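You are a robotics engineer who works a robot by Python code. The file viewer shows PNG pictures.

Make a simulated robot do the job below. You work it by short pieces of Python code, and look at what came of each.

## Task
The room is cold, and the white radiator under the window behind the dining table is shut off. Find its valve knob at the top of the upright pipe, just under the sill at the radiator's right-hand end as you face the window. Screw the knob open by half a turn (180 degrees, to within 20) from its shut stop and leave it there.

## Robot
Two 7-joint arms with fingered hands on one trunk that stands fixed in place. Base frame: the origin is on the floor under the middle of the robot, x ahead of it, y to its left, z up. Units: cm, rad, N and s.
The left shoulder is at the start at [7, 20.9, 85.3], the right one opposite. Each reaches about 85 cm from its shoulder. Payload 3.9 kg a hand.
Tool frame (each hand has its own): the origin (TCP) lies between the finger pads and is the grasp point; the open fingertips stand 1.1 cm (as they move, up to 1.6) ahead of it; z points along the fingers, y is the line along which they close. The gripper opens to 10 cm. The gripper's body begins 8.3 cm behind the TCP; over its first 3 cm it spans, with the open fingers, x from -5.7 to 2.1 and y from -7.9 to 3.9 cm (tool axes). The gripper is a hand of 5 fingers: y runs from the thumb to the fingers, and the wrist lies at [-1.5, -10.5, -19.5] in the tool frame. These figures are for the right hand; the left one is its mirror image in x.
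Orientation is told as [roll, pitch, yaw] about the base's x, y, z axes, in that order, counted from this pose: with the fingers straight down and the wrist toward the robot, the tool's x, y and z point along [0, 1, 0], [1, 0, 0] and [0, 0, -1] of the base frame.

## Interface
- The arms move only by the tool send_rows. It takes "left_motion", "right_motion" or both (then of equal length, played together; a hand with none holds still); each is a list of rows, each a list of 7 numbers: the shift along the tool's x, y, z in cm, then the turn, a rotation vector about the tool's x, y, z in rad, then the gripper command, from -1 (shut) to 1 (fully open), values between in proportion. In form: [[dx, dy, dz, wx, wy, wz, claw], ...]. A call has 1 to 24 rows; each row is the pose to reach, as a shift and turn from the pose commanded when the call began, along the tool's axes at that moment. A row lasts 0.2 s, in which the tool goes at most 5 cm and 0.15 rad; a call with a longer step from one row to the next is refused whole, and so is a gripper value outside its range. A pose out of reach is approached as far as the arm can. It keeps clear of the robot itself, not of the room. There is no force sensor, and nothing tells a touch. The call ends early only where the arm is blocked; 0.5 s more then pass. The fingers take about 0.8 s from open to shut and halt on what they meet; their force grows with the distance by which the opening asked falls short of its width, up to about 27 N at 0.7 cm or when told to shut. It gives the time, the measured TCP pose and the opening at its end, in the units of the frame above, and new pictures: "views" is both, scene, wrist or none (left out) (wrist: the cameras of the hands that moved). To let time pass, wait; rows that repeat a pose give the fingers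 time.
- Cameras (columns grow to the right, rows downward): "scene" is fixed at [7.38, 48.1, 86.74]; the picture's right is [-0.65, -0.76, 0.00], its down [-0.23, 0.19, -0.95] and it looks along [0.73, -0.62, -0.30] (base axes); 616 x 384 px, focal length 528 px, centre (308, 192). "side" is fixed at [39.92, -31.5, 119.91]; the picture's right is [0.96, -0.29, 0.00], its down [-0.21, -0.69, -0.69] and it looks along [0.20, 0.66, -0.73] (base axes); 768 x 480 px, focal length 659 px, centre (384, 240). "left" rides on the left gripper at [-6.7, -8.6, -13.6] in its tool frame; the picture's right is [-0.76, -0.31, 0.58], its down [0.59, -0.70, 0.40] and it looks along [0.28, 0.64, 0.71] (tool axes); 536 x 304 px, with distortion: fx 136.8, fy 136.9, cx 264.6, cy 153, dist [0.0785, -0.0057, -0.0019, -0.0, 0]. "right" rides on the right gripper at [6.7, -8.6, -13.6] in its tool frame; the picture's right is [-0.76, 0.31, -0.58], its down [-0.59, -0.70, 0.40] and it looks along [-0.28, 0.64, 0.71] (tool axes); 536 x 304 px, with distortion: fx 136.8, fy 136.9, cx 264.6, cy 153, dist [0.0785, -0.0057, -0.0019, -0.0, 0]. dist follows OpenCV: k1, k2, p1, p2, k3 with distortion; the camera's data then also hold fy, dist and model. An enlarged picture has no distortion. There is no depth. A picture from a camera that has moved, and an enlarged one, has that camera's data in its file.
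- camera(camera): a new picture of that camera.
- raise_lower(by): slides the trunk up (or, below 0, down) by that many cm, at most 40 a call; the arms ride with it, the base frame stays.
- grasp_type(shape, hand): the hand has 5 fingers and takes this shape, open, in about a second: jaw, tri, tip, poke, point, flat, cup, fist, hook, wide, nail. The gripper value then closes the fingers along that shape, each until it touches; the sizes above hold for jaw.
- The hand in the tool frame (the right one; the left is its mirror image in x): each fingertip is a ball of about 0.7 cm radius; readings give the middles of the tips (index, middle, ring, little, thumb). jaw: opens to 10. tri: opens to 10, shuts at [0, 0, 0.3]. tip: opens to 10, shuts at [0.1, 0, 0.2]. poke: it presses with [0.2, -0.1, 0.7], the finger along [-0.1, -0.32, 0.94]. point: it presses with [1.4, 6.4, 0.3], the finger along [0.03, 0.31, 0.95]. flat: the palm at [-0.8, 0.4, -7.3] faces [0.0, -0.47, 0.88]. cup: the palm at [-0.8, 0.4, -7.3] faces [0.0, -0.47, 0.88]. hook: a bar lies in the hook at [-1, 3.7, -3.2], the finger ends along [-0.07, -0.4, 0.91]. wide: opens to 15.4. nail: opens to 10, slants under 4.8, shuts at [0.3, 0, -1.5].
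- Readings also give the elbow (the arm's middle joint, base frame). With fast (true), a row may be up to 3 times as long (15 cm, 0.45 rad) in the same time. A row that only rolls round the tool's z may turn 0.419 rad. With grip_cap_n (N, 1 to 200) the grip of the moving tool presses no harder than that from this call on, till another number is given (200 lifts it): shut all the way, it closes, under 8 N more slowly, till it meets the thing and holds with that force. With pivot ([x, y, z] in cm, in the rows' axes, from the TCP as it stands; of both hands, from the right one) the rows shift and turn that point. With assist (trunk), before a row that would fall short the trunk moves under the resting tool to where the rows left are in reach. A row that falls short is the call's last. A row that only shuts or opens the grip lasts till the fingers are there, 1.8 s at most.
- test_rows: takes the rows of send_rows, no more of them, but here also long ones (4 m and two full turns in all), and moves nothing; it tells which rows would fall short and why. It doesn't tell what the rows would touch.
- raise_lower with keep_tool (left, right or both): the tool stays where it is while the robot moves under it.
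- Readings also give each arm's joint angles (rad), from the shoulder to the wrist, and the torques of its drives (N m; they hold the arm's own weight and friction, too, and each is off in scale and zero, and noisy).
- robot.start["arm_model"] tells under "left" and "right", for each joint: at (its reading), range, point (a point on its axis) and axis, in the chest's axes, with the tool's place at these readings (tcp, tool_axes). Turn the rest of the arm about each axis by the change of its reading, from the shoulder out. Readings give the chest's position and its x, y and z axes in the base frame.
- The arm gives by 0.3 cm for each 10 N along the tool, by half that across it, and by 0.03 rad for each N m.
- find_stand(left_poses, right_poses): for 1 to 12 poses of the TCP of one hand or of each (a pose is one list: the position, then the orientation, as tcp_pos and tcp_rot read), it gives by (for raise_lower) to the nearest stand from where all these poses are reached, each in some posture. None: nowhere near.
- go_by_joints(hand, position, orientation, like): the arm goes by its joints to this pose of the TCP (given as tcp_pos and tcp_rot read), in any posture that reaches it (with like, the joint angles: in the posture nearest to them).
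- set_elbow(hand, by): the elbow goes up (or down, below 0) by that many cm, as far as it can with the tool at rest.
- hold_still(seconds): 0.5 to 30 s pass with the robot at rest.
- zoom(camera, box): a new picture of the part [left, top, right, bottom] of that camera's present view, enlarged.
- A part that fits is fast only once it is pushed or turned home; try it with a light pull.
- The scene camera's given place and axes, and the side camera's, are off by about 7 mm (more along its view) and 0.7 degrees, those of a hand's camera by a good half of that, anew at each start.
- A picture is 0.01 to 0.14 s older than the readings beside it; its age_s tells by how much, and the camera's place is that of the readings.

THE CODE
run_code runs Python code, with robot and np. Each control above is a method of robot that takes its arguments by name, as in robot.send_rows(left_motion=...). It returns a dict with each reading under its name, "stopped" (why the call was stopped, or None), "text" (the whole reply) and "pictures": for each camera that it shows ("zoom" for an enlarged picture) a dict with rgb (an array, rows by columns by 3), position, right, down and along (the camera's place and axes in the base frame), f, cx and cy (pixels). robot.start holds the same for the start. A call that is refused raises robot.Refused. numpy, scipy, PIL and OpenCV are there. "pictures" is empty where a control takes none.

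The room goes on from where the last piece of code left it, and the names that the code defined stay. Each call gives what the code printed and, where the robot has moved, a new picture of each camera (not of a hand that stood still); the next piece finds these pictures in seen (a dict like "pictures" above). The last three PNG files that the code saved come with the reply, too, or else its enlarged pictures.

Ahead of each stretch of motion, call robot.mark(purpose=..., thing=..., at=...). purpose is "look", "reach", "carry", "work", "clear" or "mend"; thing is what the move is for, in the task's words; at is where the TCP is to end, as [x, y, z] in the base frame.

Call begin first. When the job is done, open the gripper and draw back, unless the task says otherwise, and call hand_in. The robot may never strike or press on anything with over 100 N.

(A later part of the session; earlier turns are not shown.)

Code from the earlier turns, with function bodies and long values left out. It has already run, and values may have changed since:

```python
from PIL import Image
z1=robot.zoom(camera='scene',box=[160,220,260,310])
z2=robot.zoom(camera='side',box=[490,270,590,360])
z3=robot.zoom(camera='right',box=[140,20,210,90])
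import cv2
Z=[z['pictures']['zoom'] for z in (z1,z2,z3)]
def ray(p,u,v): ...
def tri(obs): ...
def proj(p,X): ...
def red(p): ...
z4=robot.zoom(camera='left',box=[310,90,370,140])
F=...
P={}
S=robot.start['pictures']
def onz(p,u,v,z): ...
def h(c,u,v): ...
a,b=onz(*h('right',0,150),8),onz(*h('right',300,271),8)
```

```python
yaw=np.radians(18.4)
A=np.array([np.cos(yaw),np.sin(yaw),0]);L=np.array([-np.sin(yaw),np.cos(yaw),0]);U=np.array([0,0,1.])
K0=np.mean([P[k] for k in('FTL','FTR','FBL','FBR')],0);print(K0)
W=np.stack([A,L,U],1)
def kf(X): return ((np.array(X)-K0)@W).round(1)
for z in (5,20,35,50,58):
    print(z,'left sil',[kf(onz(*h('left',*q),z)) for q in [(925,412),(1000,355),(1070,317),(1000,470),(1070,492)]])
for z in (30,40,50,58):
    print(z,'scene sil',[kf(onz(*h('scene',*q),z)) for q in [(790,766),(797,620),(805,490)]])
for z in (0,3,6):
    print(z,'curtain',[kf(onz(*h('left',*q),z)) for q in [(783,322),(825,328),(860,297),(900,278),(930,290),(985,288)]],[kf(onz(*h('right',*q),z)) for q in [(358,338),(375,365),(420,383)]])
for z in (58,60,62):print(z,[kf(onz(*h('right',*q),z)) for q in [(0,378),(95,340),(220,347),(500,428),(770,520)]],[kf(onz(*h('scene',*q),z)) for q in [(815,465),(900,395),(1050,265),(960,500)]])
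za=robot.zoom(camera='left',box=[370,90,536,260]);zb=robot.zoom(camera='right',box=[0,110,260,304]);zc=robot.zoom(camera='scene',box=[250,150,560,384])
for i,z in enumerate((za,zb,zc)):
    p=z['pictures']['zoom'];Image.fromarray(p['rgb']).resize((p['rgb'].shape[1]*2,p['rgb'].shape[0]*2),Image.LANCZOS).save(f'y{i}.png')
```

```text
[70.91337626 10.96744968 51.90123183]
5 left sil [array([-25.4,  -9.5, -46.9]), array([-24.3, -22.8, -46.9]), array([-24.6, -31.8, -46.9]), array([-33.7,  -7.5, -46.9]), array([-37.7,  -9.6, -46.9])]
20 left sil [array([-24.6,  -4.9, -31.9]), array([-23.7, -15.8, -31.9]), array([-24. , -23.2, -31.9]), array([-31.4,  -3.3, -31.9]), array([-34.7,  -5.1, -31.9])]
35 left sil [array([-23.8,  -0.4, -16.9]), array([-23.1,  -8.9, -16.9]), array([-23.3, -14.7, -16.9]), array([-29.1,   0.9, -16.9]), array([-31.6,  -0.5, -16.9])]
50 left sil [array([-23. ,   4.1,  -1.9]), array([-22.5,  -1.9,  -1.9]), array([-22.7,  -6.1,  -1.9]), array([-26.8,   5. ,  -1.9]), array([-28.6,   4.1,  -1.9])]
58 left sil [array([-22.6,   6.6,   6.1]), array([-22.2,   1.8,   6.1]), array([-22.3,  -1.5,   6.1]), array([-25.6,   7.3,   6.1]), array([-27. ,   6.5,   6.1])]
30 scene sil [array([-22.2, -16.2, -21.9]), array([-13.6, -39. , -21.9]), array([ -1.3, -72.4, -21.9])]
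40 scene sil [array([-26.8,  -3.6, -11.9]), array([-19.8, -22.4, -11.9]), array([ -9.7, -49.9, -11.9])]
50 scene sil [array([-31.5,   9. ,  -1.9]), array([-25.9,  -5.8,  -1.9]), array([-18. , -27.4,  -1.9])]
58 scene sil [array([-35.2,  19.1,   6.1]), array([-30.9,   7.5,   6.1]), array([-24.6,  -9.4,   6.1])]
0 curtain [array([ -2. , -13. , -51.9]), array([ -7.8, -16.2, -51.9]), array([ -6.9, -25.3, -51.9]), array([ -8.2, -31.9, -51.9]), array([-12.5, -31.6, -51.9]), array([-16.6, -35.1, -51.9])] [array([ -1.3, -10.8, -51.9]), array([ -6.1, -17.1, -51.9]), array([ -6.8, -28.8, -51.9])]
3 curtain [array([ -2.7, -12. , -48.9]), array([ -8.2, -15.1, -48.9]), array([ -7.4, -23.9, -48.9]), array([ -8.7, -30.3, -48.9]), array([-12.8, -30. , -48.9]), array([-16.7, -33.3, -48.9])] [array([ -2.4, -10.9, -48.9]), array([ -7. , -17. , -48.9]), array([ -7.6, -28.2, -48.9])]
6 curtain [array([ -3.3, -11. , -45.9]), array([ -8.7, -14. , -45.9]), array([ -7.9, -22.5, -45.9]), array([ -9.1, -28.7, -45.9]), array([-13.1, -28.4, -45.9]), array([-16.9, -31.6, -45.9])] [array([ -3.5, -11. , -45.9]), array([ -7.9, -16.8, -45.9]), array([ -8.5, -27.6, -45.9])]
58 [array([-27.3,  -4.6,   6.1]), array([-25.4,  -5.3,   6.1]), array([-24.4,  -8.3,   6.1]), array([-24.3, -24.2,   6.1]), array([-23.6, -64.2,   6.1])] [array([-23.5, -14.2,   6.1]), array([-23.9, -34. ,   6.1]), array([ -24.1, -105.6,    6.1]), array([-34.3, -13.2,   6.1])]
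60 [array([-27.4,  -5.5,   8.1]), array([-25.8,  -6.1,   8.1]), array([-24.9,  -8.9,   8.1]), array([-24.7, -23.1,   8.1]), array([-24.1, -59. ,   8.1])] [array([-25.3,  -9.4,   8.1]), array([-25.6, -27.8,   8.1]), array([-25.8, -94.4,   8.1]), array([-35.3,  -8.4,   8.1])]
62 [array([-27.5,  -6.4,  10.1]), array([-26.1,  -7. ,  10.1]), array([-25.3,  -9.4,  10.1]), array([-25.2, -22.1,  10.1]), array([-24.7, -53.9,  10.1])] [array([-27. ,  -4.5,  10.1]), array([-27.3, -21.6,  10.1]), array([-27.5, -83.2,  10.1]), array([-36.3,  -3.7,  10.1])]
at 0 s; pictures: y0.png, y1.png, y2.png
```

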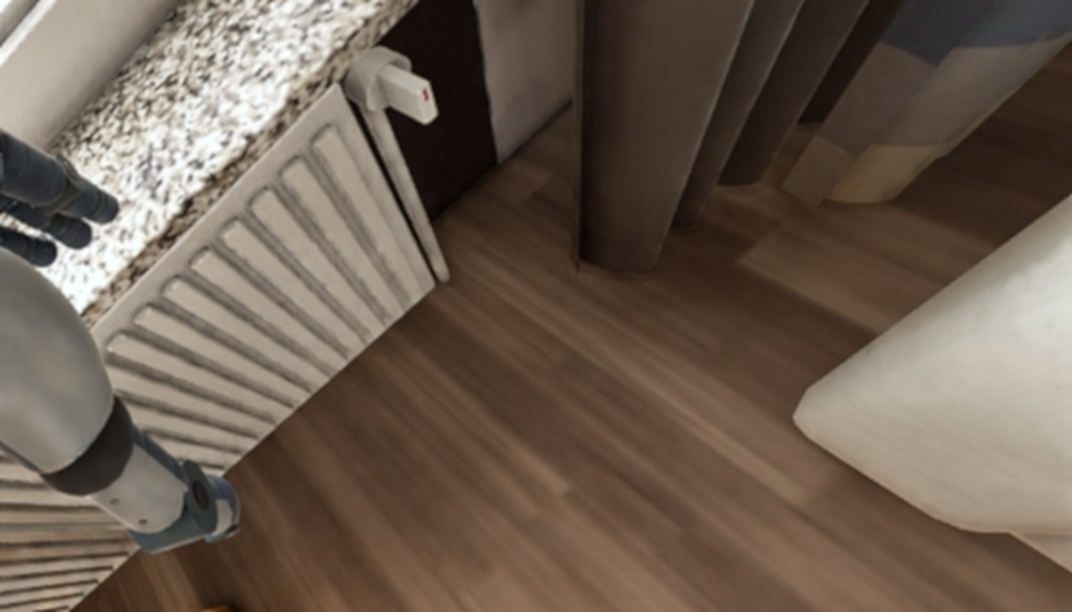

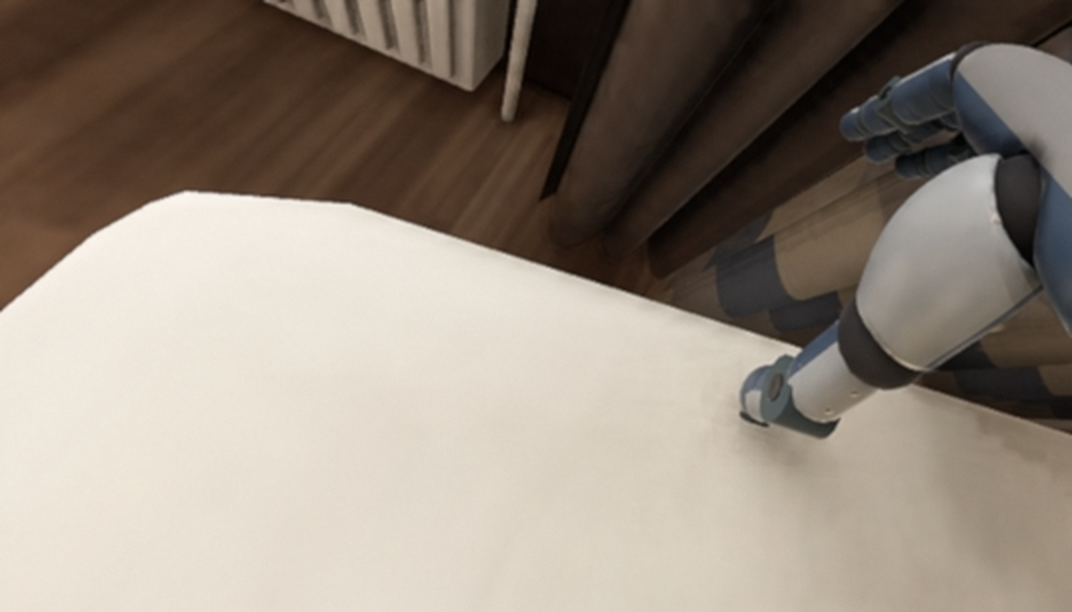

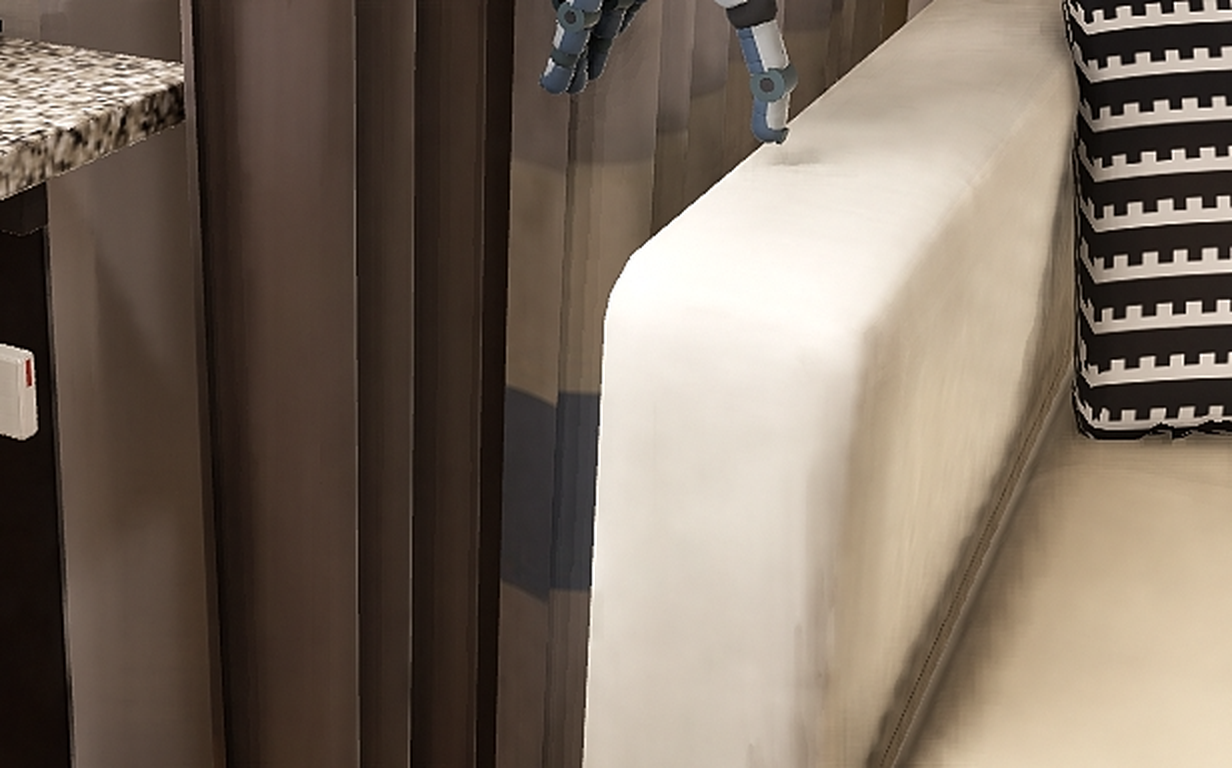

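```python
from scipy.spatial.transform import Rotation as Rot, Slerp
AM=robot.start['arm_model']
def fk(q,dz=0,side='left'):
    m=AM[side];R=np.eye(3);t=np.array([0.04,0.05,85.31+dz]);pts=[];axs=[]
    for i in range(7):
        p=np.array(m['point'][i]);ax=np.array(m['axis'][i]);ax=ax/np.linalg.norm(ax)
        pts.append(R@p+t);axs.append(R@ax)
        Ri=Rot.from_rotvec(ax*(q[i]-m['at'][i])).as_matrix()
        t=t+R@(p-Ri@p);R=R@Ri
    T=Rot.from_matrix(np.array(m['tool_axes']).T).as_matrix()
    return R@np.array(m['tcp'])+t,R@T,np.array(pts),np.array(axs)
RG=np.array(AM['left']['range'])
def ik(p,R,q0,dz=0,side='left',it=60):
    q=np.array(q0,float)
    for k in range(it):
        x,Rc,pts,axs=fk(q,dz,side)
        e=np.r_[(p-x)/30,Rot.from_matrix(R@Rc.T).as_rotvec()]
        if np.linalg.norm(e)<1e-4:break
        J=np.vstack([np.cross(axs,x-pts).T/30,axs.T])
        free=np.ones(7)
        for _ in range(3):
            Jf=J*free;dq=Jf.T@np.linalg.solve(Jf@Jf.T+1e-3*np.eye(6),e)
            bad=((q+dq<RG[:,0]+.02)&(dq<0))|((q+dq>RG[:,1]-.02)&(dq>0))
            if not bad.any():break
            free[bad]=0
        dq*=min(1,.3/max(1e-9,np.abs(dq).max()));q=np.clip(q+dq,RG[:,0],RG[:,1])
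    return q,np.linalg.norm(e)
R0=np.array([[0,1,0],[1,0,0],[0,0,-1.]]).T
def rpy2R(r): return Rot.from_euler('xyz',r).as_matrix()@R0
def R2rpy(R): return Rot.from_matrix(R@R0.T).as_euler('xyz')
print(rpy2R(robot.start['left_tcp_rot']).T.round(3))
def grasp(var,phi,th,turn=0,depth=1.5,xoff=1.0):
    # var 'TR': thumb on the right at the start; 'TL': on the left. th>0: wrist raised at the start
    y=L if var=='TR' else -L
    R=np.stack([np.cross(y,A),y,A],1)
    R=Rot.from_rotvec(L*np.radians(th)).as_matrix()@R@Rot.from_rotvec([np.radians(phi),0,0]).as_matrix()
    C=K0+A*depth
    R=Rot.from_rotvec(-A*np.radians(turn)).as_matrix()@R
    return C-R@np.array([xoff,0,0.2]),R
def sdbox(X,lo,hi,r=0):
    lo=np.array(lo)+r;hi=np.array(hi)-r
    d=np.maximum(lo-X,X-hi);return np.linalg.norm(np.maximum(d,0),axis=-1)+np.minimum(d.max(-1),0)-r
OB={'sofa':([-38,-120,-52],[-24.3,-5.3,8.5],1.5),'curt':([-9.5,-30,-52],[0,-11,200],2),'sill':([-.7,-30,9.8],[30,200,13.5],0),'rad':([2.8,3.3,-42],[15,200,4.3],0),'table':([-120,50,-52],[-10,200,26],0)}
def clear(q,dz):
    x,R,pts,axs=fk(q,dz)
    sp=[(pts[3]+(pts[5]-pts[3])*s,5.0 if s>.9 else (6 if s<.3 else 4.7)) for s in np.linspace(0,1,16)]
    sp+=[(pts[1]+(pts[3]-pts[1])*s,6.5) for s in np.linspace(0,1,6)]
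    sp+=[(x+R@np.array(c),r) for c,r in [([1.5,-7.2,-15.1],4.2),([1.5,-4.5,-11.5],4.2),([1.5,0,-8],4),([-6.7,-9.2,-14.4],3.2)]]
    X=(np.array([s[0] for s in sp])-K0)@W;r=np.array([s[1] for s in sp])
    return {k:float((sdbox(X,*v)-r).min()) for k,v in OB.items()}
q0=np.array(robot.start['left_joint angles'])
def path(p0,Ra,p1,Rb,n):
    s=Slerp([0,1],Rot.from_matrix([Ra,Rb]))
    return [(p0+(p1-p0)*t,s(t).as_matrix()) for t in np.linspace(0,1,n+1)[1:]]
def sim(var,phi,th,dz,qs=None,verbose=False):
    if qs is None:
        q=q0.copy();x,R,_,_=fk(q,dz)
        for p,Rr in path(x,R,*grasp(var,phi,th),12): q,e=ik(p,Rr,q,dz)
    else: q=qs
    worst={};Q=[];em=0
    for t in range(0,181,10):
        q,e=ik(*grasp(var,phi,th,t),q,dz);em=max(em,e);Q.append(q)
        c=clear(q,dz)
        for k in c: worst[k]=round(min(worst.get(k,99),c[k]),1)
        if verbose: print(t,q.round(2),round(e,3),{k:round(v,1) for k,v in c.items()},kf(fk(q,dz)[2][3]))
    return em,worst,np.array(Q)
for var,phi,th in [('TR',15,25),('TR',15,30),('TR',20,20),('TR',0,30),('TL',28,0),('TL',28,20),('TL',28,-20),('TL',15,-30)]:
    for dz in (-10,-20,-30):
        em,w,Q=sim(var,phi,th,dz);print(var,phi,th,dz,round(em,3),w,Q[0].round(1),Q[-1].round(1),np.abs(np.diff(Q,axis=0)).max().round(2))
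```

```text
[[-0.14   0.99  -0.   ]
 [ 0.99   0.14  -0.001]
 [-0.001 -0.    -1.   ]]
TR 15 25 -10 0.247 {'sofa': 1.0, 'curt': 3.1, 'sill': 4.6, 'rad': 4.7, 'table': 7.6} [ 2.  -0.4  0.2  1.2  1.2  1.2  0.3] [ 0.9  0.5  1.7  1.4 -1.4  1.3  3. ] 0.59
TR 15 25 -20 0.089 {'sofa': 0.8, 'curt': 3.1, 'sill': 4.6, 'rad': 4.7, 'table': 6.2} [ 2.3 -0.4  0.2  1.4  1.4  1.1  0.1] [ 0.5  0.3  2.5  1.5 -1.5  0.6  3. ] 0.96
TR 15 25 -30 0.0 {'sofa': 0.5, 'curt': 3.1, 'sill': 4.6, 'rad': 4.7, 'table': 5.2} [ 2.5 -0.4  0.2  1.4  1.6  1.1 -0.1] [ 0.9  0.6  2.1  1.6 -1.2  0.9  3. ] 0.48
TR 15 30 -10 0.28 {'sofa': 2.5, 'curt': 2.8, 'sill': 4.0, 'rad': 4.4, 'table': 6.7} [ 2.  -0.4  0.1  1.2  1.4  1.1  0.2] [ 0.8  0.4  1.8  1.4 -1.5  1.3  3. ] 0.51
TR 15 30 -20 0.164 {'sofa': 2.2, 'curt': 2.8, 'sill': 4.0, 'rad': 4.4, 'table': 5.3} [ 2.3 -0.4  0.2  1.3  1.6  1.1 -0. ] [ 0.7  0.4  2.2  1.5 -1.5  0.9  2.9] 1.01
TR 15 30 -30 0.228 {'sofa': 7.8, 'curt': 4.9, 'sill': -0.3, 'rad': 1.8, 'table': 5.3} [ 2.5 -0.4  0.   1.2 -0.4 -0.9  2.9] [ 0.6  0.3  2.5  1.6 -1.5  0.6  3. ] 0.76
TR 20 20 -10 0.175 {'sofa': 0.7, 'curt': 3.7, 'sill': 5.2, 'rad': 4.7, 'table': 11.1} [ 2.  -0.4  0.2  1.3  1.   1.1  0.5] [ 0.6  0.3  2.2  1.4 -1.5  1.   3. ] 0.99
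TR 20 20 -20 0.052 {'sofa': 0.5, 'curt': 3.9, 'sill': 5.2, 'rad': 4.7, 'table': 8.6} [ 2.3 -0.4  0.2  1.5  1.2  1.1  0.4] [ 0.8  0.4  2.1  1.5 -1.4  1.   2.9] 0.51
TR 20 20 -30 0.0 {'sofa': 0.3, 'curt': 4.2, 'sill': 5.2, 'rad': 4.7, 'table': 8.2} [ 2.5 -0.4  0.2  1.5  1.5  1.   0.1] [ 1.3  0.6  1.6  1.6 -1.   1.3  3. ] 0.35
TR 0 30 -10 0.403 {'sofa': 2.2, 'curt': -1.4, 'sill': 3.4, 'rad': 4.7, 'table': 2.6} [ 1.8 -0.4  0.2  0.8  1.3  1.6 -0.2] [ 0.8  0.6  2.   1.6 -1.2  0.8  2.8] 0.43
TR 0 30 -20 0.176 {'sofa': 1.5, 'curt': -1.4, 'sill': 3.4, 'rad': 4.7, 'table': 0.8} [ 2.1 -0.4  0.2  1.   1.4  1.6 -0.3] [ 0.5  0.4  2.5  1.6 -1.3  0.3  2.9] 0.52
TR 0 30 -30 0.764 {'sofa': 6.4, 'curt': -1.1, 'sill': -5.4, 'rad': -8.1, 'table': 13.9} [ 2.  -0.4 -0.2  0.4 -0.2 -1.5  2.9] [ 1.8  0.1  0.4  0.3  1.7 -0.7  2.5] 0.76
TL 28 0 -10 0.551 {'sofa': 1.3, 'curt': 2.9, 'sill': -1.7, 'rad': 3.2, 'table': 7.7} [ 1.9 -0.4  0.1  1.4 -2.2 -1.3  1.7] [ 0.9  0.6  2.3  1.6 -2.7 -1.5  3. ] 0.3
TL 28 0 -20 0.0 {'sofa': 1.9, 'curt': 3.2, 'sill': 3.8, 'rad': 4.5, 'table': 13.9} [ 2.2 -0.4  0.1  1.6  0.3  1.2 -2.2] [ 1.9  0.3  0.8  1.5 -0.2  1.8  0.1] 0.13
TL 28 0 -30 0.329 {'sofa': 2.0, 'curt': 3.2, 'sill': 2.3, 'rad': 3.5, 'table': 10.2} [ 2.5 -0.4  0.2  1.6 -2.1 -1.   1.5] [ 1.   0.5  2.4  1.8 -2.7 -1.7  2.9] 0.28
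TL 28 20 -10 0.0 {'sofa': 2.9, 'curt': 3.2, 'sill': 2.7, 'rad': 3.9, 'table': 13.9} [ 2.1 -0.4  0.1  1.5  0.5  0.8 -2.1] [ 1.4  0.1  0.7  1.  -0.7  2.1  0.2] 0.21
TL 28 20 -20 0.689 {'sofa': 3.0, 'curt': 3.2, 'sill': -0.3, 'rad': 4.0, 'table': 5.6} [ 2.4 -0.4  0.1  1.6 -2.1 -0.6  1.3] [ 0.9  0.6  2.3  1.8 -2.8 -1.5  2.9] 0.28
TL 28 20 -30 0.575 {'sofa': 2.9, 'curt': 3.2, 'sill': 1.2, 'rad': 3.9, 'table': 6.0} [ 2.6 -0.4  0.1  1.6 -1.8 -0.4  1. ] [ 1.   0.6  2.4  1.9 -2.8 -1.5  2.8] 0.32
TL 28 -20 -10 0.0 {'sofa': -1.2, 'curt': -0.7, 'sill': 3.3, 'rad': 4.3, 'table': 13.9} [ 1.6 -0.3  0.   1.1 -0.1  1.8 -2.4] [ 1.6  0.4  1.1  1.5 -0.2  1.7 -0.1] 0.15
TL 28 -20 -20 0.174 {'sofa': -1.2, 'curt': -0.7, 'sill': 2.3, 'rad': 3.0, 'table': 13.9} [ 1.9 -0.4  0.1  1.4 -2.1 -1.7  1.8] [ 0.8  0.3  2.5  1.6 -2.8 -1.8  2.9] 0.51
TL 28 -20 -30 0.145 {'sofa': -1.3, 'curt': -0.7, 'sill': 3.3, 'rad': 2.4, 'table': 13.9} [ 2.2 -0.3  0.2  1.5 -2.2 -1.6  1.7] [ 1.   0.2  2.5  1.6 -2.8 -1.8  2.9] 0.59
TL 15 -30 -10 0.028 {'sofa': -3.3, 'curt': -3.8, 'sill': 3.5, 'rad': 4.5, 'table': 13.9} [ 1.5 -0.3 -0.2  1.  -0.3  1.9 -2.3] [ 1.4  0.3  1.5  1.2 -0.3  2.  -0.6] 0.26
TL 15 -30 -20 0.0 {'sofa': -1.7, 'curt': -3.8, 'sill': 3.5, 'rad': 4.5, 'table': 13.9} [ 1.8 -0.3 -0.1  1.4 -0.4  1.9 -2.3] [ 1.7  0.3  1.4  1.3 -0.   2.  -0.7] 0.13
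TL 15 -30 -30 0.0 {'sofa': -1.7, 'curt': -3.8, 'sill': 3.5, 'rad': 4.5, 'table': 13.9} [ 2.2 -0.3 -0.   1.6 -0.3  1.8 -2.3] [ 1.9  0.3  1.3  1.3  0.1  2.1 -0.8] 0.13
at 0 s; pictures: none, as the robot has not moved
```

```python
from PIL import ImageDraw
za=robot.zoom(camera='scene',box=[420,0,600,130]);p=za['pictures']['zoom']
x,R,pts,axs=fk(np.array(robot.start['right_joint angles']),0,'right')
im=Image.fromarray(p['rgb']).resize((p['rgb'].shape[1]*2,p['rgb'].shape[0]*2),Image.LANCZOS);d=ImageDraw.Draw(im)
for X,r in [(pts[5],4.5),(pts[6],4),(pts[5]+(pts[3]-pts[5])*.3,3.5)]:
    u,v=proj(p,X)[0]*2;rr=2*p['f']*r/((X-p['position'])@p['along']);d.ellipse([u-rr,v-rr,u+rr,v+rr],outline='red')
im.save('w.png')
for phi,th in [(20,10),(24,10),(26,10),(28,10),(24,15)]:
    ps=[list(np.r_[g[0],R2rpy(g[1])]) for g in [grasp('TL',phi,th,t) for t in range(0,181,30)]]
    print(phi,th,robot.find_stand(left_poses=ps)['text'])
    for dz in (-12,-16,-20):
        q,e=ik(*grasp('TL',phi,th),[2.2,-.3,.1,1.5,.3,1.1,-2.2],dz)
        em,w,Q=sim('TL',phi,th,dz,q);print('  ',dz,round(em,3),w,Q[0].round(1),Q[-1].round(1),np.abs(np.diff(Q,axis=0)).max().round(2))
```

```text
20 10 by: -30.0
   -12 0.0 {'sofa': 0.2, 'curt': 4.2, 'sill': 4.4, 'rad': 4.8, 'table': 13.9} [ 2.1 -0.3  0.1  1.6  0.1  1.1 -2. ] [ 1.5  0.1  0.8  1.1 -0.5  2.1  0.1] 0.14
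   -16 0.0 {'sofa': 0.2, 'curt': 4.2, 'sill': 4.4, 'rad': 4.8, 'table': 13.9} [ 2.2 -0.2  0.2  1.6  0.1  1.  -2. ] [ 1.6  0.1  0.8  1.3 -0.5  2.1 -0. ] 0.13
   -20 0.0 {'sofa': 0.2, 'curt': 4.2, 'sill': 4.4, 'rad': 4.8, 'table': 13.9} [ 2.3 -0.2  0.2  1.7  0.2  1.  -2. ] [ 1.7  0.2  0.9  1.3 -0.5  2.1 -0.1] 0.13
24 10 by: -30.0
   -12 0.0 {'sofa': 1.0, 'curt': 3.7, 'sill': 3.9, 'rad': 4.6, 'table': 13.9} [ 2.1 -0.3  0.2  1.5  0.2  1.1 -2.1] [ 1.5  0.1  0.8  1.2 -0.5  2.   0.1] 0.15
   -16 0.0 {'sofa': 1.0, 'curt': 3.7, 'sill': 3.9, 'rad': 4.6, 'table': 13.9} [ 2.2 -0.3  0.2  1.6  0.3  1.  -2.1] [ 1.6  0.2  0.8  1.3 -0.5  2.1  0. ] 0.15
   -20 0.0 {'sofa': 1.0, 'curt': 3.7, 'sill': 3.9, 'rad': 4.6, 'table': 13.9} [ 2.3 -0.2  0.2  1.6  0.3  1.  -2.1] [ 1.7  0.2  0.8  1.4 -0.5  2.1 -0. ] 0.15
26 10 by: -20.0
   -12 0.0 {'sofa': 1.6, 'curt': 3.4, 'sill': 3.6, 'rad': 4.5, 'table': 13.9} [ 2.1 -0.3  0.2  1.5  0.3  1.1 -2.1] [ 1.5  0.1  0.8  1.2 -0.5  2.   0.1] 0.16
   -16 0.0 {'sofa': 1.6, 'curt': 3.4, 'sill': 3.6, 'rad': 4.5, 'table': 13.9} [ 2.2 -0.3  0.2  1.6  0.3  1.  -2.1] [ 1.6  0.2  0.8  1.3 -0.5  2.   0.1] 0.16
   -20 0.0 {'sofa': 1.6, 'curt': 3.4, 'sill': 3.6, 'rad': 4.5, 'table': 13.9} [ 2.3 -0.3  0.2  1.6  0.4  1.  -2.2] [ 1.7  0.2  0.8  1.4 -0.5  2.   0. ] 0.16
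28 10 by: -20.0
   -12 0.0 {'sofa': 2.2, 'curt': 3.2, 'sill': 3.4, 'rad': 4.3, 'table': 13.9} [ 2.1 -0.3  0.2  1.5  0.3  1.1 -2.2] [ 1.6  0.2  0.7  1.3 -0.5  2.   0.2] 0.17
   -16 0.0 {'sofa': 2.2, 'curt': 3.2, 'sill': 3.4, 'rad': 4.3, 'table': 13.9} [ 2.2 -0.3  0.2  1.5  0.4  1.  -2.2] [ 1.7  0.2  0.8  1.4 -0.5  2.   0.1] 0.16
   -20 0.0 {'sofa': 2.2, 'curt': 3.2, 'sill': 3.4, 'rad': 4.3, 'table': 13.9} [ 2.3 -0.3  0.2  1.6  0.4  1.  -2.2] [ 1.7  0.2  0.8  1.5 -0.5  2.   0. ] 0.16
24 15 by: -30.0
   -12 0.0 {'sofa': 1.4, 'curt': 3.7, 'sill': 3.5, 'rad': 4.4, 'table': 13.9} [ 2.1 -0.2  0.2  1.5  0.3  1.  -2.1] [ 1.5  0.1  0.8  1.1 -0.7  2.1  0.1] 0.17
   -16 0.0 {'sofa': 1.4, 'curt': 3.7, 'sill': 3.5, 'rad': 4.4, 'table': 13.9} [ 2.2 -0.2  0.2  1.6  0.3  0.9 -2.1] [ 1.5  0.2  0.8  1.2 -0.7  2.1  0. ] 0.16
   -20 0.0 {'sofa': 1.4, 'curt': 3.7, 'sill': 3.5, 'rad': 4.4, 'table': 13.9} [ 2.3 -0.2  0.2  1.6  0.4  0.9 -2.2] [ 1.6  0.2  0.9  1.3 -0.7  2.1 -0.1] 0.16
at 0 s; pictures: scene, side, w.png
```

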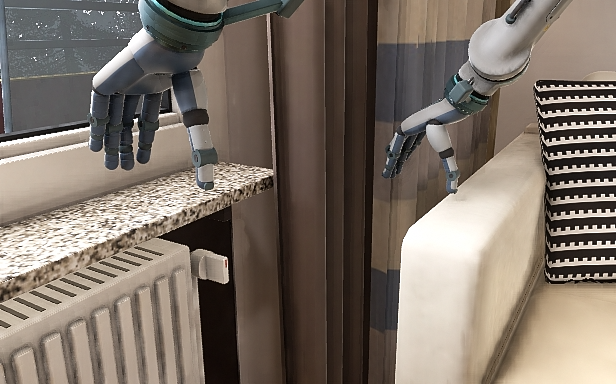

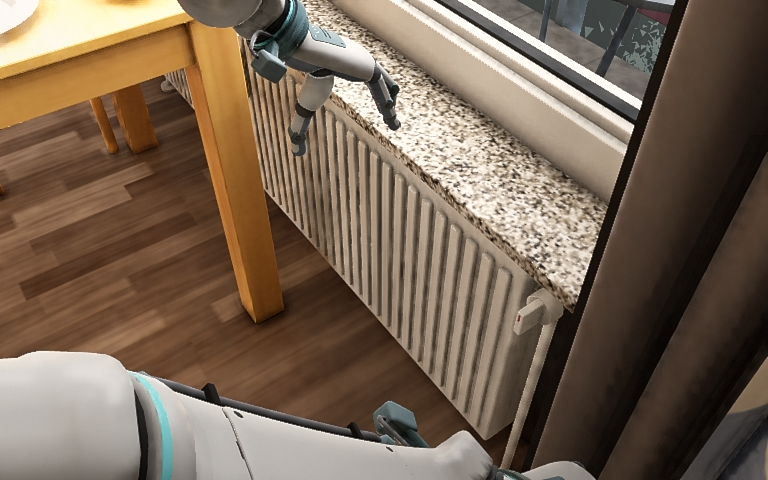

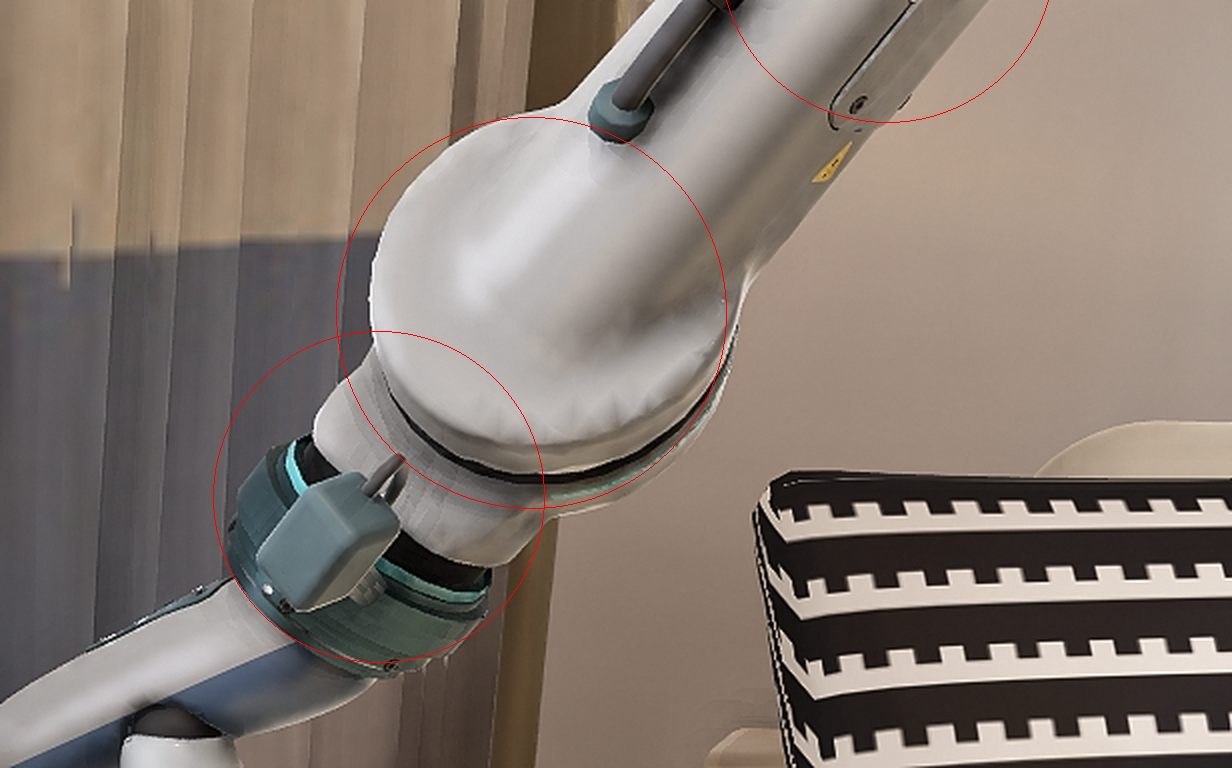

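```python
dz=-20
q,e=ik(*grasp('TL',26,10),[2.2,-.3,.1,1.5,.3,1.1,-2.2],dz)
em,w,Q=sim('TL',26,10,dz,q,True)
print([kf(fk(q,dz)[2][5]) for q in Q[::3]])
qr=np.array(robot.start['right_joint angles']);xr,Rr,_,_=fk(qr,0,'right')
for d_ in range(0,-21,-5):
    qr,e=ik(xr,Rr,qr,d_,'right');print(d_,qr.round(2),round(e,3),fk(qr,d_,'right')[2][3].round(1))
for d_ in range(0,-21,-5): print(d_,clear(q0,d_))
x,R,_,_=fk(q0,dz);print(kf(x),[kf(x+R@np.array(t)) for t in robot.start['left_fingertips']])
pg,Rg=grasp('TL',26,10);print(np.degrees(Rot.from_matrix(Rg@R.T).magnitude()))
q=q0.copy()
for p,Rr_ in path(x,R,pg-A*7,Rg,14):
    q,e=ik(p,Rr_,q,dz);print(kf(p),q.round(2),round(e,3),{k:round(v,1) for k,v in clear(q,dz).items()})
```

```text
0 [ 2.28 -0.26  0.22  1.61  0.38  0.98 -2.18] 0.0 {'sofa': 2.8, 'curt': 3.4, 'sill': 5.4, 'rad': 6.9, 'table': 13.9} [-38.3  14.8  29.4]
10 [ 2.28 -0.2   0.25  1.63  0.27  1.04 -2.02] 0.0 {'sofa': 3.5, 'curt': 3.8, 'sill': 4.9, 'rad': 6.7, 'table': 13.9} [-37.5  16.1  29.5]
20 [ 2.26 -0.15  0.28  1.64  0.17  1.11 -1.87] 0.0 {'sofa': 4.1, 'curt': 4.2, 'sill': 4.5, 'rad': 6.4, 'table': 13.9} [-36.6  17.3  29.4]
30 [ 2.25 -0.1   0.3   1.66  0.07  1.19 -1.73] 0.0 {'sofa': 4.6, 'curt': 4.8, 'sill': 4.2, 'rad': 6.1, 'table': 13.9} [-35.8  18.5  29.1]
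40 [ 2.23 -0.06  0.32  1.66 -0.01  1.27 -1.6 ] 0.0 {'sofa': 5.1, 'curt': 5.4, 'sill': 3.9, 'rad': 5.8, 'table': 13.9} [-35.1  19.5  28.7]
50 [ 2.2  -0.02  0.34  1.67 -0.09  1.34 -1.47] 0.0 {'sofa': 5.4, 'curt': 6.0, 'sill': 3.7, 'rad': 5.5, 'table': 13.9} [-34.3  20.4  28.2]
60 [ 2.18  0.02  0.36  1.67 -0.16  1.42 -1.35] 0.0 {'sofa': 5.1, 'curt': 6.7, 'sill': 3.6, 'rad': 5.2, 'table': 13.9} [-33.6  21.2  27.6]
70 [ 2.15  0.05  0.38  1.66 -0.22  1.5  -1.23] 0.0 {'sofa': 4.9, 'curt': 7.4, 'sill': 3.7, 'rad': 4.9, 'table': 13.9} [-33.   21.8  26.8]
80 [ 2.11  0.08  0.4   1.66 -0.27  1.58 -1.11] 0.0 {'sofa': 4.7, 'curt': 7.5, 'sill': 3.8, 'rad': 4.7, 'table': 13.9} [-32.4  22.4  26. ]
90 [ 2.08  0.1   0.43  1.64 -0.32  1.65 -1.  ] 0.0 {'sofa': 4.6, 'curt': 7.3, 'sill': 4.0, 'rad': 4.6, 'table': 13.9} [-31.8  22.8  25.1]
100 [ 2.04  0.12  0.46  1.63 -0.36  1.72 -0.89] 0.0 {'sofa': 4.6, 'curt': 7.1, 'sill': 4.2, 'rad': 4.5, 'table': 13.9} [-31.3  23.2  24.1]
110 [ 2.01  0.14  0.49  1.61 -0.4   1.79 -0.78] 0.0 {'sofa': 4.6, 'curt': 7.0, 'sill': 4.6, 'rad': 4.5, 'table': 13.9} [-30.9  23.5  23.2]
120 [ 1.97  0.16  0.52  1.58 -0.43  1.84 -0.67] 0.0 {'sofa': 4.6, 'curt': 7.1, 'sill': 5.1, 'rad': 4.5, 'table': 13.9} [-30.5  23.8  22.1]
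130 [ 1.93  0.17  0.56  1.56 -0.45  1.9  -0.56] 0.0 {'sofa': 4.5, 'curt': 7.2, 'sill': 5.6, 'rad': 4.5, 'table': 13.9} [-30.1  24.   21.1]
140 [ 1.89  0.18  0.6   1.53 -0.47  1.94 -0.45] 0.0 {'sofa': 4.0, 'curt': 7.4, 'sill': 6.1, 'rad': 4.5, 'table': 13.9} [-29.8  24.2  20. ]
150 [ 1.85  0.2   0.65  1.51 -0.49  1.98 -0.33] 0.0 {'sofa': 3.4, 'curt': 7.7, 'sill': 6.8, 'rad': 4.5, 'table': 13.9} [-29.5  24.4  19. ]
160 [ 1.81  0.21  0.7   1.48 -0.5   2.01 -0.22] 0.0 {'sofa': 2.8, 'curt': 8.2, 'sill': 7.4, 'rad': 4.5, 'table': 13.9} [-29.3  24.6  17.9]
170 [ 1.77  0.22  0.76  1.46 -0.51  2.03 -0.1 ] 0.0 {'sofa': 2.2, 'curt': 8.7, 'sill': 8.0, 'rad': 4.5, 'table': 13.9} [-29.1  24.7  16.9]
180 [ 1.73  0.23  0.82  1.43 -0.52  2.04  0.02] 0.0 {'sofa': 1.6, 'curt': 8.2, 'sill': 8.6, 'rad': 4.5, 'table': 13.9} [-29.   24.9  15.9]
[array([-20.4,   0.8,   4.4]), array([-20.4,   2.9,   3.4]), array([-20.4,   4.2,   1.5]), array([-20.4,   4.4,  -0.8]), array([-20.4,   3.4,  -2.9]), array([-20.4,   1.5,  -4.2]), array([-20.4,  -0.8,  -4.4])]
0 [ 2.59  0.06  0.07  1.94 -0.18 -0.02  0.05] 0.0 [ 24.6 -22.3 108.3]
-5 [ 2.71  0.08  0.08  1.94 -0.15 -0.16  0.09] 0.0 [ 21.7 -22.9 105.2]
-10 [ 2.81  0.1   0.1   1.91 -0.11 -0.32  0.12] 0.0 [ 19.1 -23.4 101.5]
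-15 [ 2.9   0.12  0.11  1.85 -0.06 -0.48  0.16] 0.0 [ 16.9 -23.8  97.4]
-20 [ 2.93  0.27  0.23  1.77 -0.31 -0.7   0.44] 0.0 [ 15.8 -28.   92. ]
0 {'sofa': 32.798908553435965, 'curt': 26.926558135631904, 'sill': 15.72346118892563, 'rad': 25.440569453012404, 'table': 15.198695606032821}
-5 {'sofa': 28.988855389140898, 'curt': 26.926558135631904, 'sill': 11.712143783740293, 'rad': 21.151613680388788, 'table': 14.036448313923241}
-10 {'sofa': 25.527633254390633, 'curt': 26.926558135631904, 'sill': 8.438971150814766, 'rad': 17.176879178419885, 'table': 13.894694047137875}
-15 {'sofa': 22.548498066745566, 'curt': 26.926558135631904, 'sill': 6.610586425861451, 'rad': 13.728980589624076, 'table': 13.894694047137875}
-20 {'sofa': 20.22491688300949, 'curt': 26.926558135631904, 'sill': 6.471177700679787, 'rad': 11.171463138311358, 'table': 13.894694047137875}
[-11.4  20.7   2.2] [array([-6.2, 19.2,  2.2]), array([-5.7, 20.8,  1.8]), array([-5.3, 22.5,  2.3]), array([-5.3, 24. ,  4.3]), array([-17.1,  21.8,   2. ])]
96.55861241866786
[-11.   19.3   2. ] [ 2.93 -0.03 -0.12  2.08 -0.07 -0.19  0.12] 0.0 {'sofa': 17.7, 'curt': 25.5, 'sill': 6.5, 'rad': 11.1, 'table': 13.9}
[-10.6  17.8   1.8] [ 2.91 -0.13 -0.09  2.08 -0.1  -0.12  0.11] 0.0 {'sofa': 15.4, 'curt': 24.2, 'sill': 6.5, 'rad': 11.1, 'table': 13.9}
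[-10.2  16.3   1.5] [ 2.89 -0.25 -0.07  2.08 -0.12 -0.06  0.1 ] 0.0 {'sofa': 13.2, 'curt': 23.0, 'sill': 6.6, 'rad': 11.1, 'table': 13.9}
[-9.8 14.8  1.3] [ 2.87 -0.37 -0.06  2.08 -0.13 -0.    0.09] 0.0 {'sofa': 11.3, 'curt': 20.9, 'sill': 6.8, 'rad': 11.1, 'table': 13.9}
[-9.4 13.3  1.1] [ 2.85 -0.38  0.    2.07  1.05  0.12 -1.21] 0.0 {'sofa': 9.6, 'curt': 19.0, 'sill': 7.0, 'rad': 11.1, 'table': 13.9}
[-9.  11.8  0.9] [ 2.83 -0.38  0.06  2.06  1.01  0.25 -1.31] 0.0 {'sofa': 8.2, 'curt': 17.0, 'sill': 7.2, 'rad': 11.1, 'table': 13.9}
[-8.6 10.3  0.6] [ 2.8  -0.38  0.11  2.04  0.95  0.37 -1.4 ] 0.0 {'sofa': 7.2, 'curt': 15.2, 'sill': 7.5, 'rad': 11.1, 'table': 13.9}
[-8.2  8.8  0.4] [ 2.76 -0.38  0.16  2.03  0.89  0.49 -1.49] 0.0 {'sofa': 6.4, 'curt': 13.4, 'sill': 7.8, 'rad': 11.2, 'table': 13.9}
[-7.8  7.4  0.2] [ 2.72 -0.38  0.2   2.    0.83  0.61 -1.59] 0.0 {'sofa': 5.7, 'curt': 11.7, 'sill': 8.2, 'rad': 11.2, 'table': 13.9}
[-7.4  5.9 -0. ] [ 2.67 -0.38  0.23  1.98  0.76  0.72 -1.69] 0.0 {'sofa': 5.1, 'curt': 10.1, 'sill': 8.5, 'rad': 11.3, 'table': 13.9}
[-7.   4.4 -0.3] [ 2.62 -0.38  0.25  1.95  0.68  0.83 -1.79] 0.0 {'sofa': 3.9, 'curt': 8.6, 'sill': 9.0, 'rad': 11.6, 'table': 13.9}
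[-6.6  2.9 -0.5] [ 2.56 -0.38  0.27  1.92  0.6   0.92 -1.89] 0.0 {'sofa': 2.7, 'curt': 7.2, 'sill': 9.4, 'rad': 12.0, 'table': 13.9}
[-6.3  1.4 -0.7] [ 2.51 -0.38  0.28  1.88  0.52  1.01 -2.  ] 0.0 {'sofa': 1.8, 'curt': 5.9, 'sill': 9.9, 'rad': 12.4, 'table': 13.9}
[-5.9 -0.1 -1. ] [ 2.45 -0.38  0.29  1.85  0.43  1.09 -2.1 ] 0.0 {'sofa': 1.1, 'curt': 4.7, 'sill': 10.4, 'rad': 12.9, 'table': 13.9}
at 0 s; pictures: none, as the robot has not moved
```

```python
pg,Rg=grasp('TL',26,10)
robot.mark(purpose='reach',thing='valve knob',at=[round(float(v),1) for v in pg])
r=robot.raise_lower(by=-18,keep_tool='right');print(r['text'])
```

```text
t: 3.3
left_tcp_pos: [53.45, 27.11, 56.32]
left_tcp_rot: [0.0, 0.001, 0.14]
left_gripper_width: 9.96
left_shape: jaw
left_fingertips: [[-0.62, 5.49, 0.03], [1.04, 5.69, 0.4], [2.8, 5.73, -0.06], [4.31, 5.45, -2.08], [0.03, -5.76, 0.25]]
left_joint angles: [2.951, 0.073, -0.148, 2.066, -0.03, -0.267, 0.119]
left_joint torques: [10.22, -3.1, -0.6, -6.73, 0.26, 1.06, 0.09]
left_elbow: [14.89, 23.5, 94.94]
right_tcp_pos: [57.63, -16.57, 64.15]
right_tcp_rot: [0.0, -0.001, 0.14]
right_gripper_width: 9.98
right_shape: jaw
right_fingertips: [[0.64, 5.44, 0.02], [-1.1, 5.7, 0.37], [-2.8, 5.7, 0.04], [-4.28, 5.3, -2.11], [0.05, -5.78, 0.39]]
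right_joint angles: [2.936, 0.12, 0.117, 1.808, -0.028, -0.579, 0.178]
right_joint torques: [10.46, -1.11, 2.59, -8.69, 0.03, 0.77, 0.15]
right_elbow: [15.73, -24.06, 94.64]
trunk travel left (down, up): [-31.5, 52.5]
chest position: [-0.09, -0.0, 67.27]
chest axes: [[1.0, 0.0, 0.0001], [0.0, 1.0, 0.0], [-0.0001, 0.0, 1.0]]
at 3 s; pictures: scene, left, side
```

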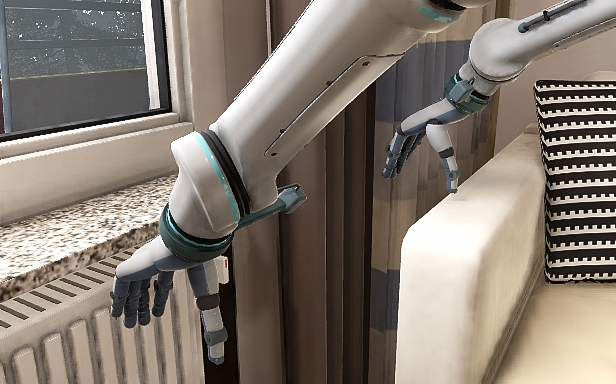

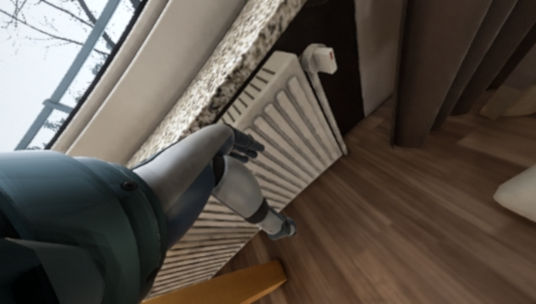

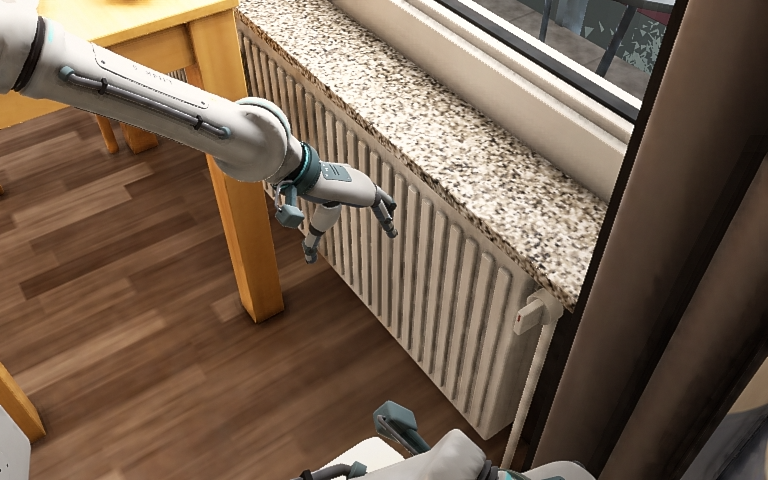

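```python
last=r
def cur(r=None):
    r=r or last
    return np.array(r['left_tcp_pos']),rpy2R(r['left_tcp_rot'])
def rows_from(base,poses,grips):
    p0,Rb=base;out=[]
    for (p,R),g in zip(poses,grips):
        out.append([*(Rb.T@(p-p0)),*Rot.from_matrix(Rb.T@R).as_rotvec(),float(g)])
    return [[round(float(v),4) for v in o] for o in out]
def steps(base,poses):
    ps=[base]+list(poses)
    return max(np.linalg.norm(a[0]-b[0]) for a,b in zip(ps,ps[1:])),max(Rot.from_matrix(a[1].T@b[1]).magnitude() for a,b in zip(ps,ps[1:]))
dz=-18.04
qc=np.array(last['left_joint angles'])
print(fk(qc,dz)[0],cur()[0])
ppre,Rpre=grasp('TL',22,10,depth=-3.6);ppre=ppre+L*0.8
qpre,e=ik(ppre,Rpre,[2.35,-.2,.2,1.75,.3,1.0,-2.05],dz);print(qpre.round(2),e)
n=15
ss=np.linspace(0,1,n+1)[1:];ss=0.7*ss+0.3*(3*ss**2-2*ss**3)
appr=[]
for s in ss:
    q=qc+(qpre-qc)*s;x,R,_,_=fk(q,dz);appr.append((x,R))
    wd=10-6*s
    tips=[kf(x+R@np.array(t)) for t in [(1,wd/2+.7,.4),(0,-wd/2-.7,.3)]]
    print(kf(x),tips,q[5].round(2),{k:round(v,1) for k,v in clear(q,dz).items()})
print(steps(cur(),appr))
tp=appr[1::2]+[appr[-1]]+[grasp('TL',26,10,t) for t in range(0,181,15)]
print(robot.test_rows(left_motion=rows_from(cur(),tp,[0]*len(tp)))['text'])
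za=robot.zoom(camera='scene',box=[120,90,330,270]);p=za['pictures']['zoom']
x,R,pts,axs=fk(qc,dz)
im=Image.fromarray(p['rgb']).resize((p['rgb'].shape[1]*2,p['rgb'].shape[0]*2),Image.LANCZOS);d=ImageDraw.Draw(im)
for X,r_ in [(pts[5],5),(pts[6],4),(pts[5]+(pts[3]-pts[5])*.3,3.5)]:
    u,v=proj(p,X)[0]*2;rr=2*p['f']*r_/((X-p['position'])@p['along']);d.ellipse([u-rr,v-rr,u+rr,v+rr],outline='red')
im.save('w.png')
```

```text
[53.55136057 27.02852558 56.14714459] [53.45 27.11 56.32]
[ 2.36 -0.3   0.24  1.83  0.22  1.11 -2.03] 6.799436361475794e-07
[-10.3  19.7   4.1] [array([-4.7, 19.2,  3.9]), array([-15.7,  21.1,   3.5])] -0.2 {'sofa': 19.9, 'curt': 26.2, 'sill': 5.7, 'rad': 11.3, 'table': 13.9}
[-9.2 18.4  3.8] [array([-3.8, 17.6,  4. ]), array([-14.2,  20.3,   3. ])] -0.12 {'sofa': 18.6, 'curt': 25.5, 'sill': 5.0, 'rad': 10.6, 'table': 13.9}
[-8.  17.   3.5] [array([-2.9, 15.8,  4. ]), array([-12.6,  19.3,   2.6])] -0.03 {'sofa': 17.3, 'curt': 24.5, 'sill': 4.3, 'rad': 9.9, 'table': 13.9}
[-6.8 15.5  3.2] [array([-2. , 13.9,  4. ]), array([-10.9,  18.1,   2.1])] 0.06 {'sofa': 15.9, 'curt': 22.5, 'sill': 3.7, 'rad': 9.2, 'table': 13.9}
[-5.7 13.9  2.9] [array([-1.3, 11.9,  3.9]), array([-9.3, 16.8,  1.7])] 0.16 {'sofa': 14.5, 'curt': 20.5, 'sill': 3.2, 'rad': 8.5, 'table': 13.9}
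[-4.6 12.2  2.6] [array([-0.7, 10. ,  3.7]), array([-7.7, 15.4,  1.4])] 0.27 {'sofa': 13.3, 'curt': 18.5, 'sill': 2.9, 'rad': 7.9, 'table': 13.9}
[-3.8 10.5  2.2] [array([-0.2,  8.1,  3.4]), array([-6.3, 13.8,  1.1])] 0.37 {'sofa': 12.2, 'curt': 16.4, 'sill': 2.7, 'rad': 7.4, 'table': 13.9}
[-3.1  8.9  1.8] [array([0. , 6.2, 3. ]), array([-5.2, 12.2,  0.8])] 0.48 {'sofa': 11.4, 'curt': 14.4, 'sill': 2.8, 'rad': 7.1, 'table': 13.9}
[-2.6  7.2  1.5] [array([0.1, 4.6, 2.6]), array([-4.4, 10.6,  0.6])] 0.58 {'sofa': 10.6, 'curt': 12.5, 'sill': 3.2, 'rad': 6.9, 'table': 13.9}
[-2.4  5.7  1.1] [array([0. , 3. , 2.2]), array([-3.8,  9. ,  0.4])] 0.68 {'sofa': 9.9, 'curt': 10.8, 'sill': 3.9, 'rad': 7.0, 'table': 13.9}
[-2.4  4.4  0.6] [array([-0.3,  1.7,  1.7]), array([-3.6,  7.6,  0.2])] 0.78 {'sofa': 8.9, 'curt': 9.2, 'sill': 4.8, 'rad': 7.4, 'table': 13.9}
[-2.6  3.2  0.2] [array([-0.7,  0.6,  1.2]), array([-3.6,  6.2, -0.1])] 0.88 {'sofa': 7.2, 'curt': 7.8, 'sill': 5.8, 'rad': 8.1, 'table': 13.9}
[-3.   2.2 -0.2] [array([-1.2, -0.3,  0.7]), array([-3.8,  5.1, -0.3])] 0.97 {'sofa': 5.7, 'curt': 6.7, 'sill': 6.9, 'rad': 9.0, 'table': 13.9}
[-3.4  1.4 -0.6] [array([-1.8, -1.1,  0.2]), array([-4.2,  4.1, -0.6])] 1.04 {'sofa': 4.5, 'curt': 5.9, 'sill': 8.0, 'rad': 10.0, 'table': 13.9}
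[-4.   0.7 -1. ] [array([-2.4, -1.6, -0.2]), array([-4.7,  3.3, -0.8])] 1.11 {'sofa': 3.5, 'curt': 5.3, 'sill': 9.0, 'rad': 10.9, 'table': 13.9}
(np.float64(2.0014613423549075), 0.1402737333945771)
every row is in reach
left fingertips at the last pose, as now bent (base frame): [[72.6, 16.7, 53.7], [73.3, 16.9, 52.1], [73.2, 17.2, 50.4], [71.3, 17.2, 48.6], [71.6, 5.5, 52.3]]
at 3 s; pictures: scene, side, w.png
```

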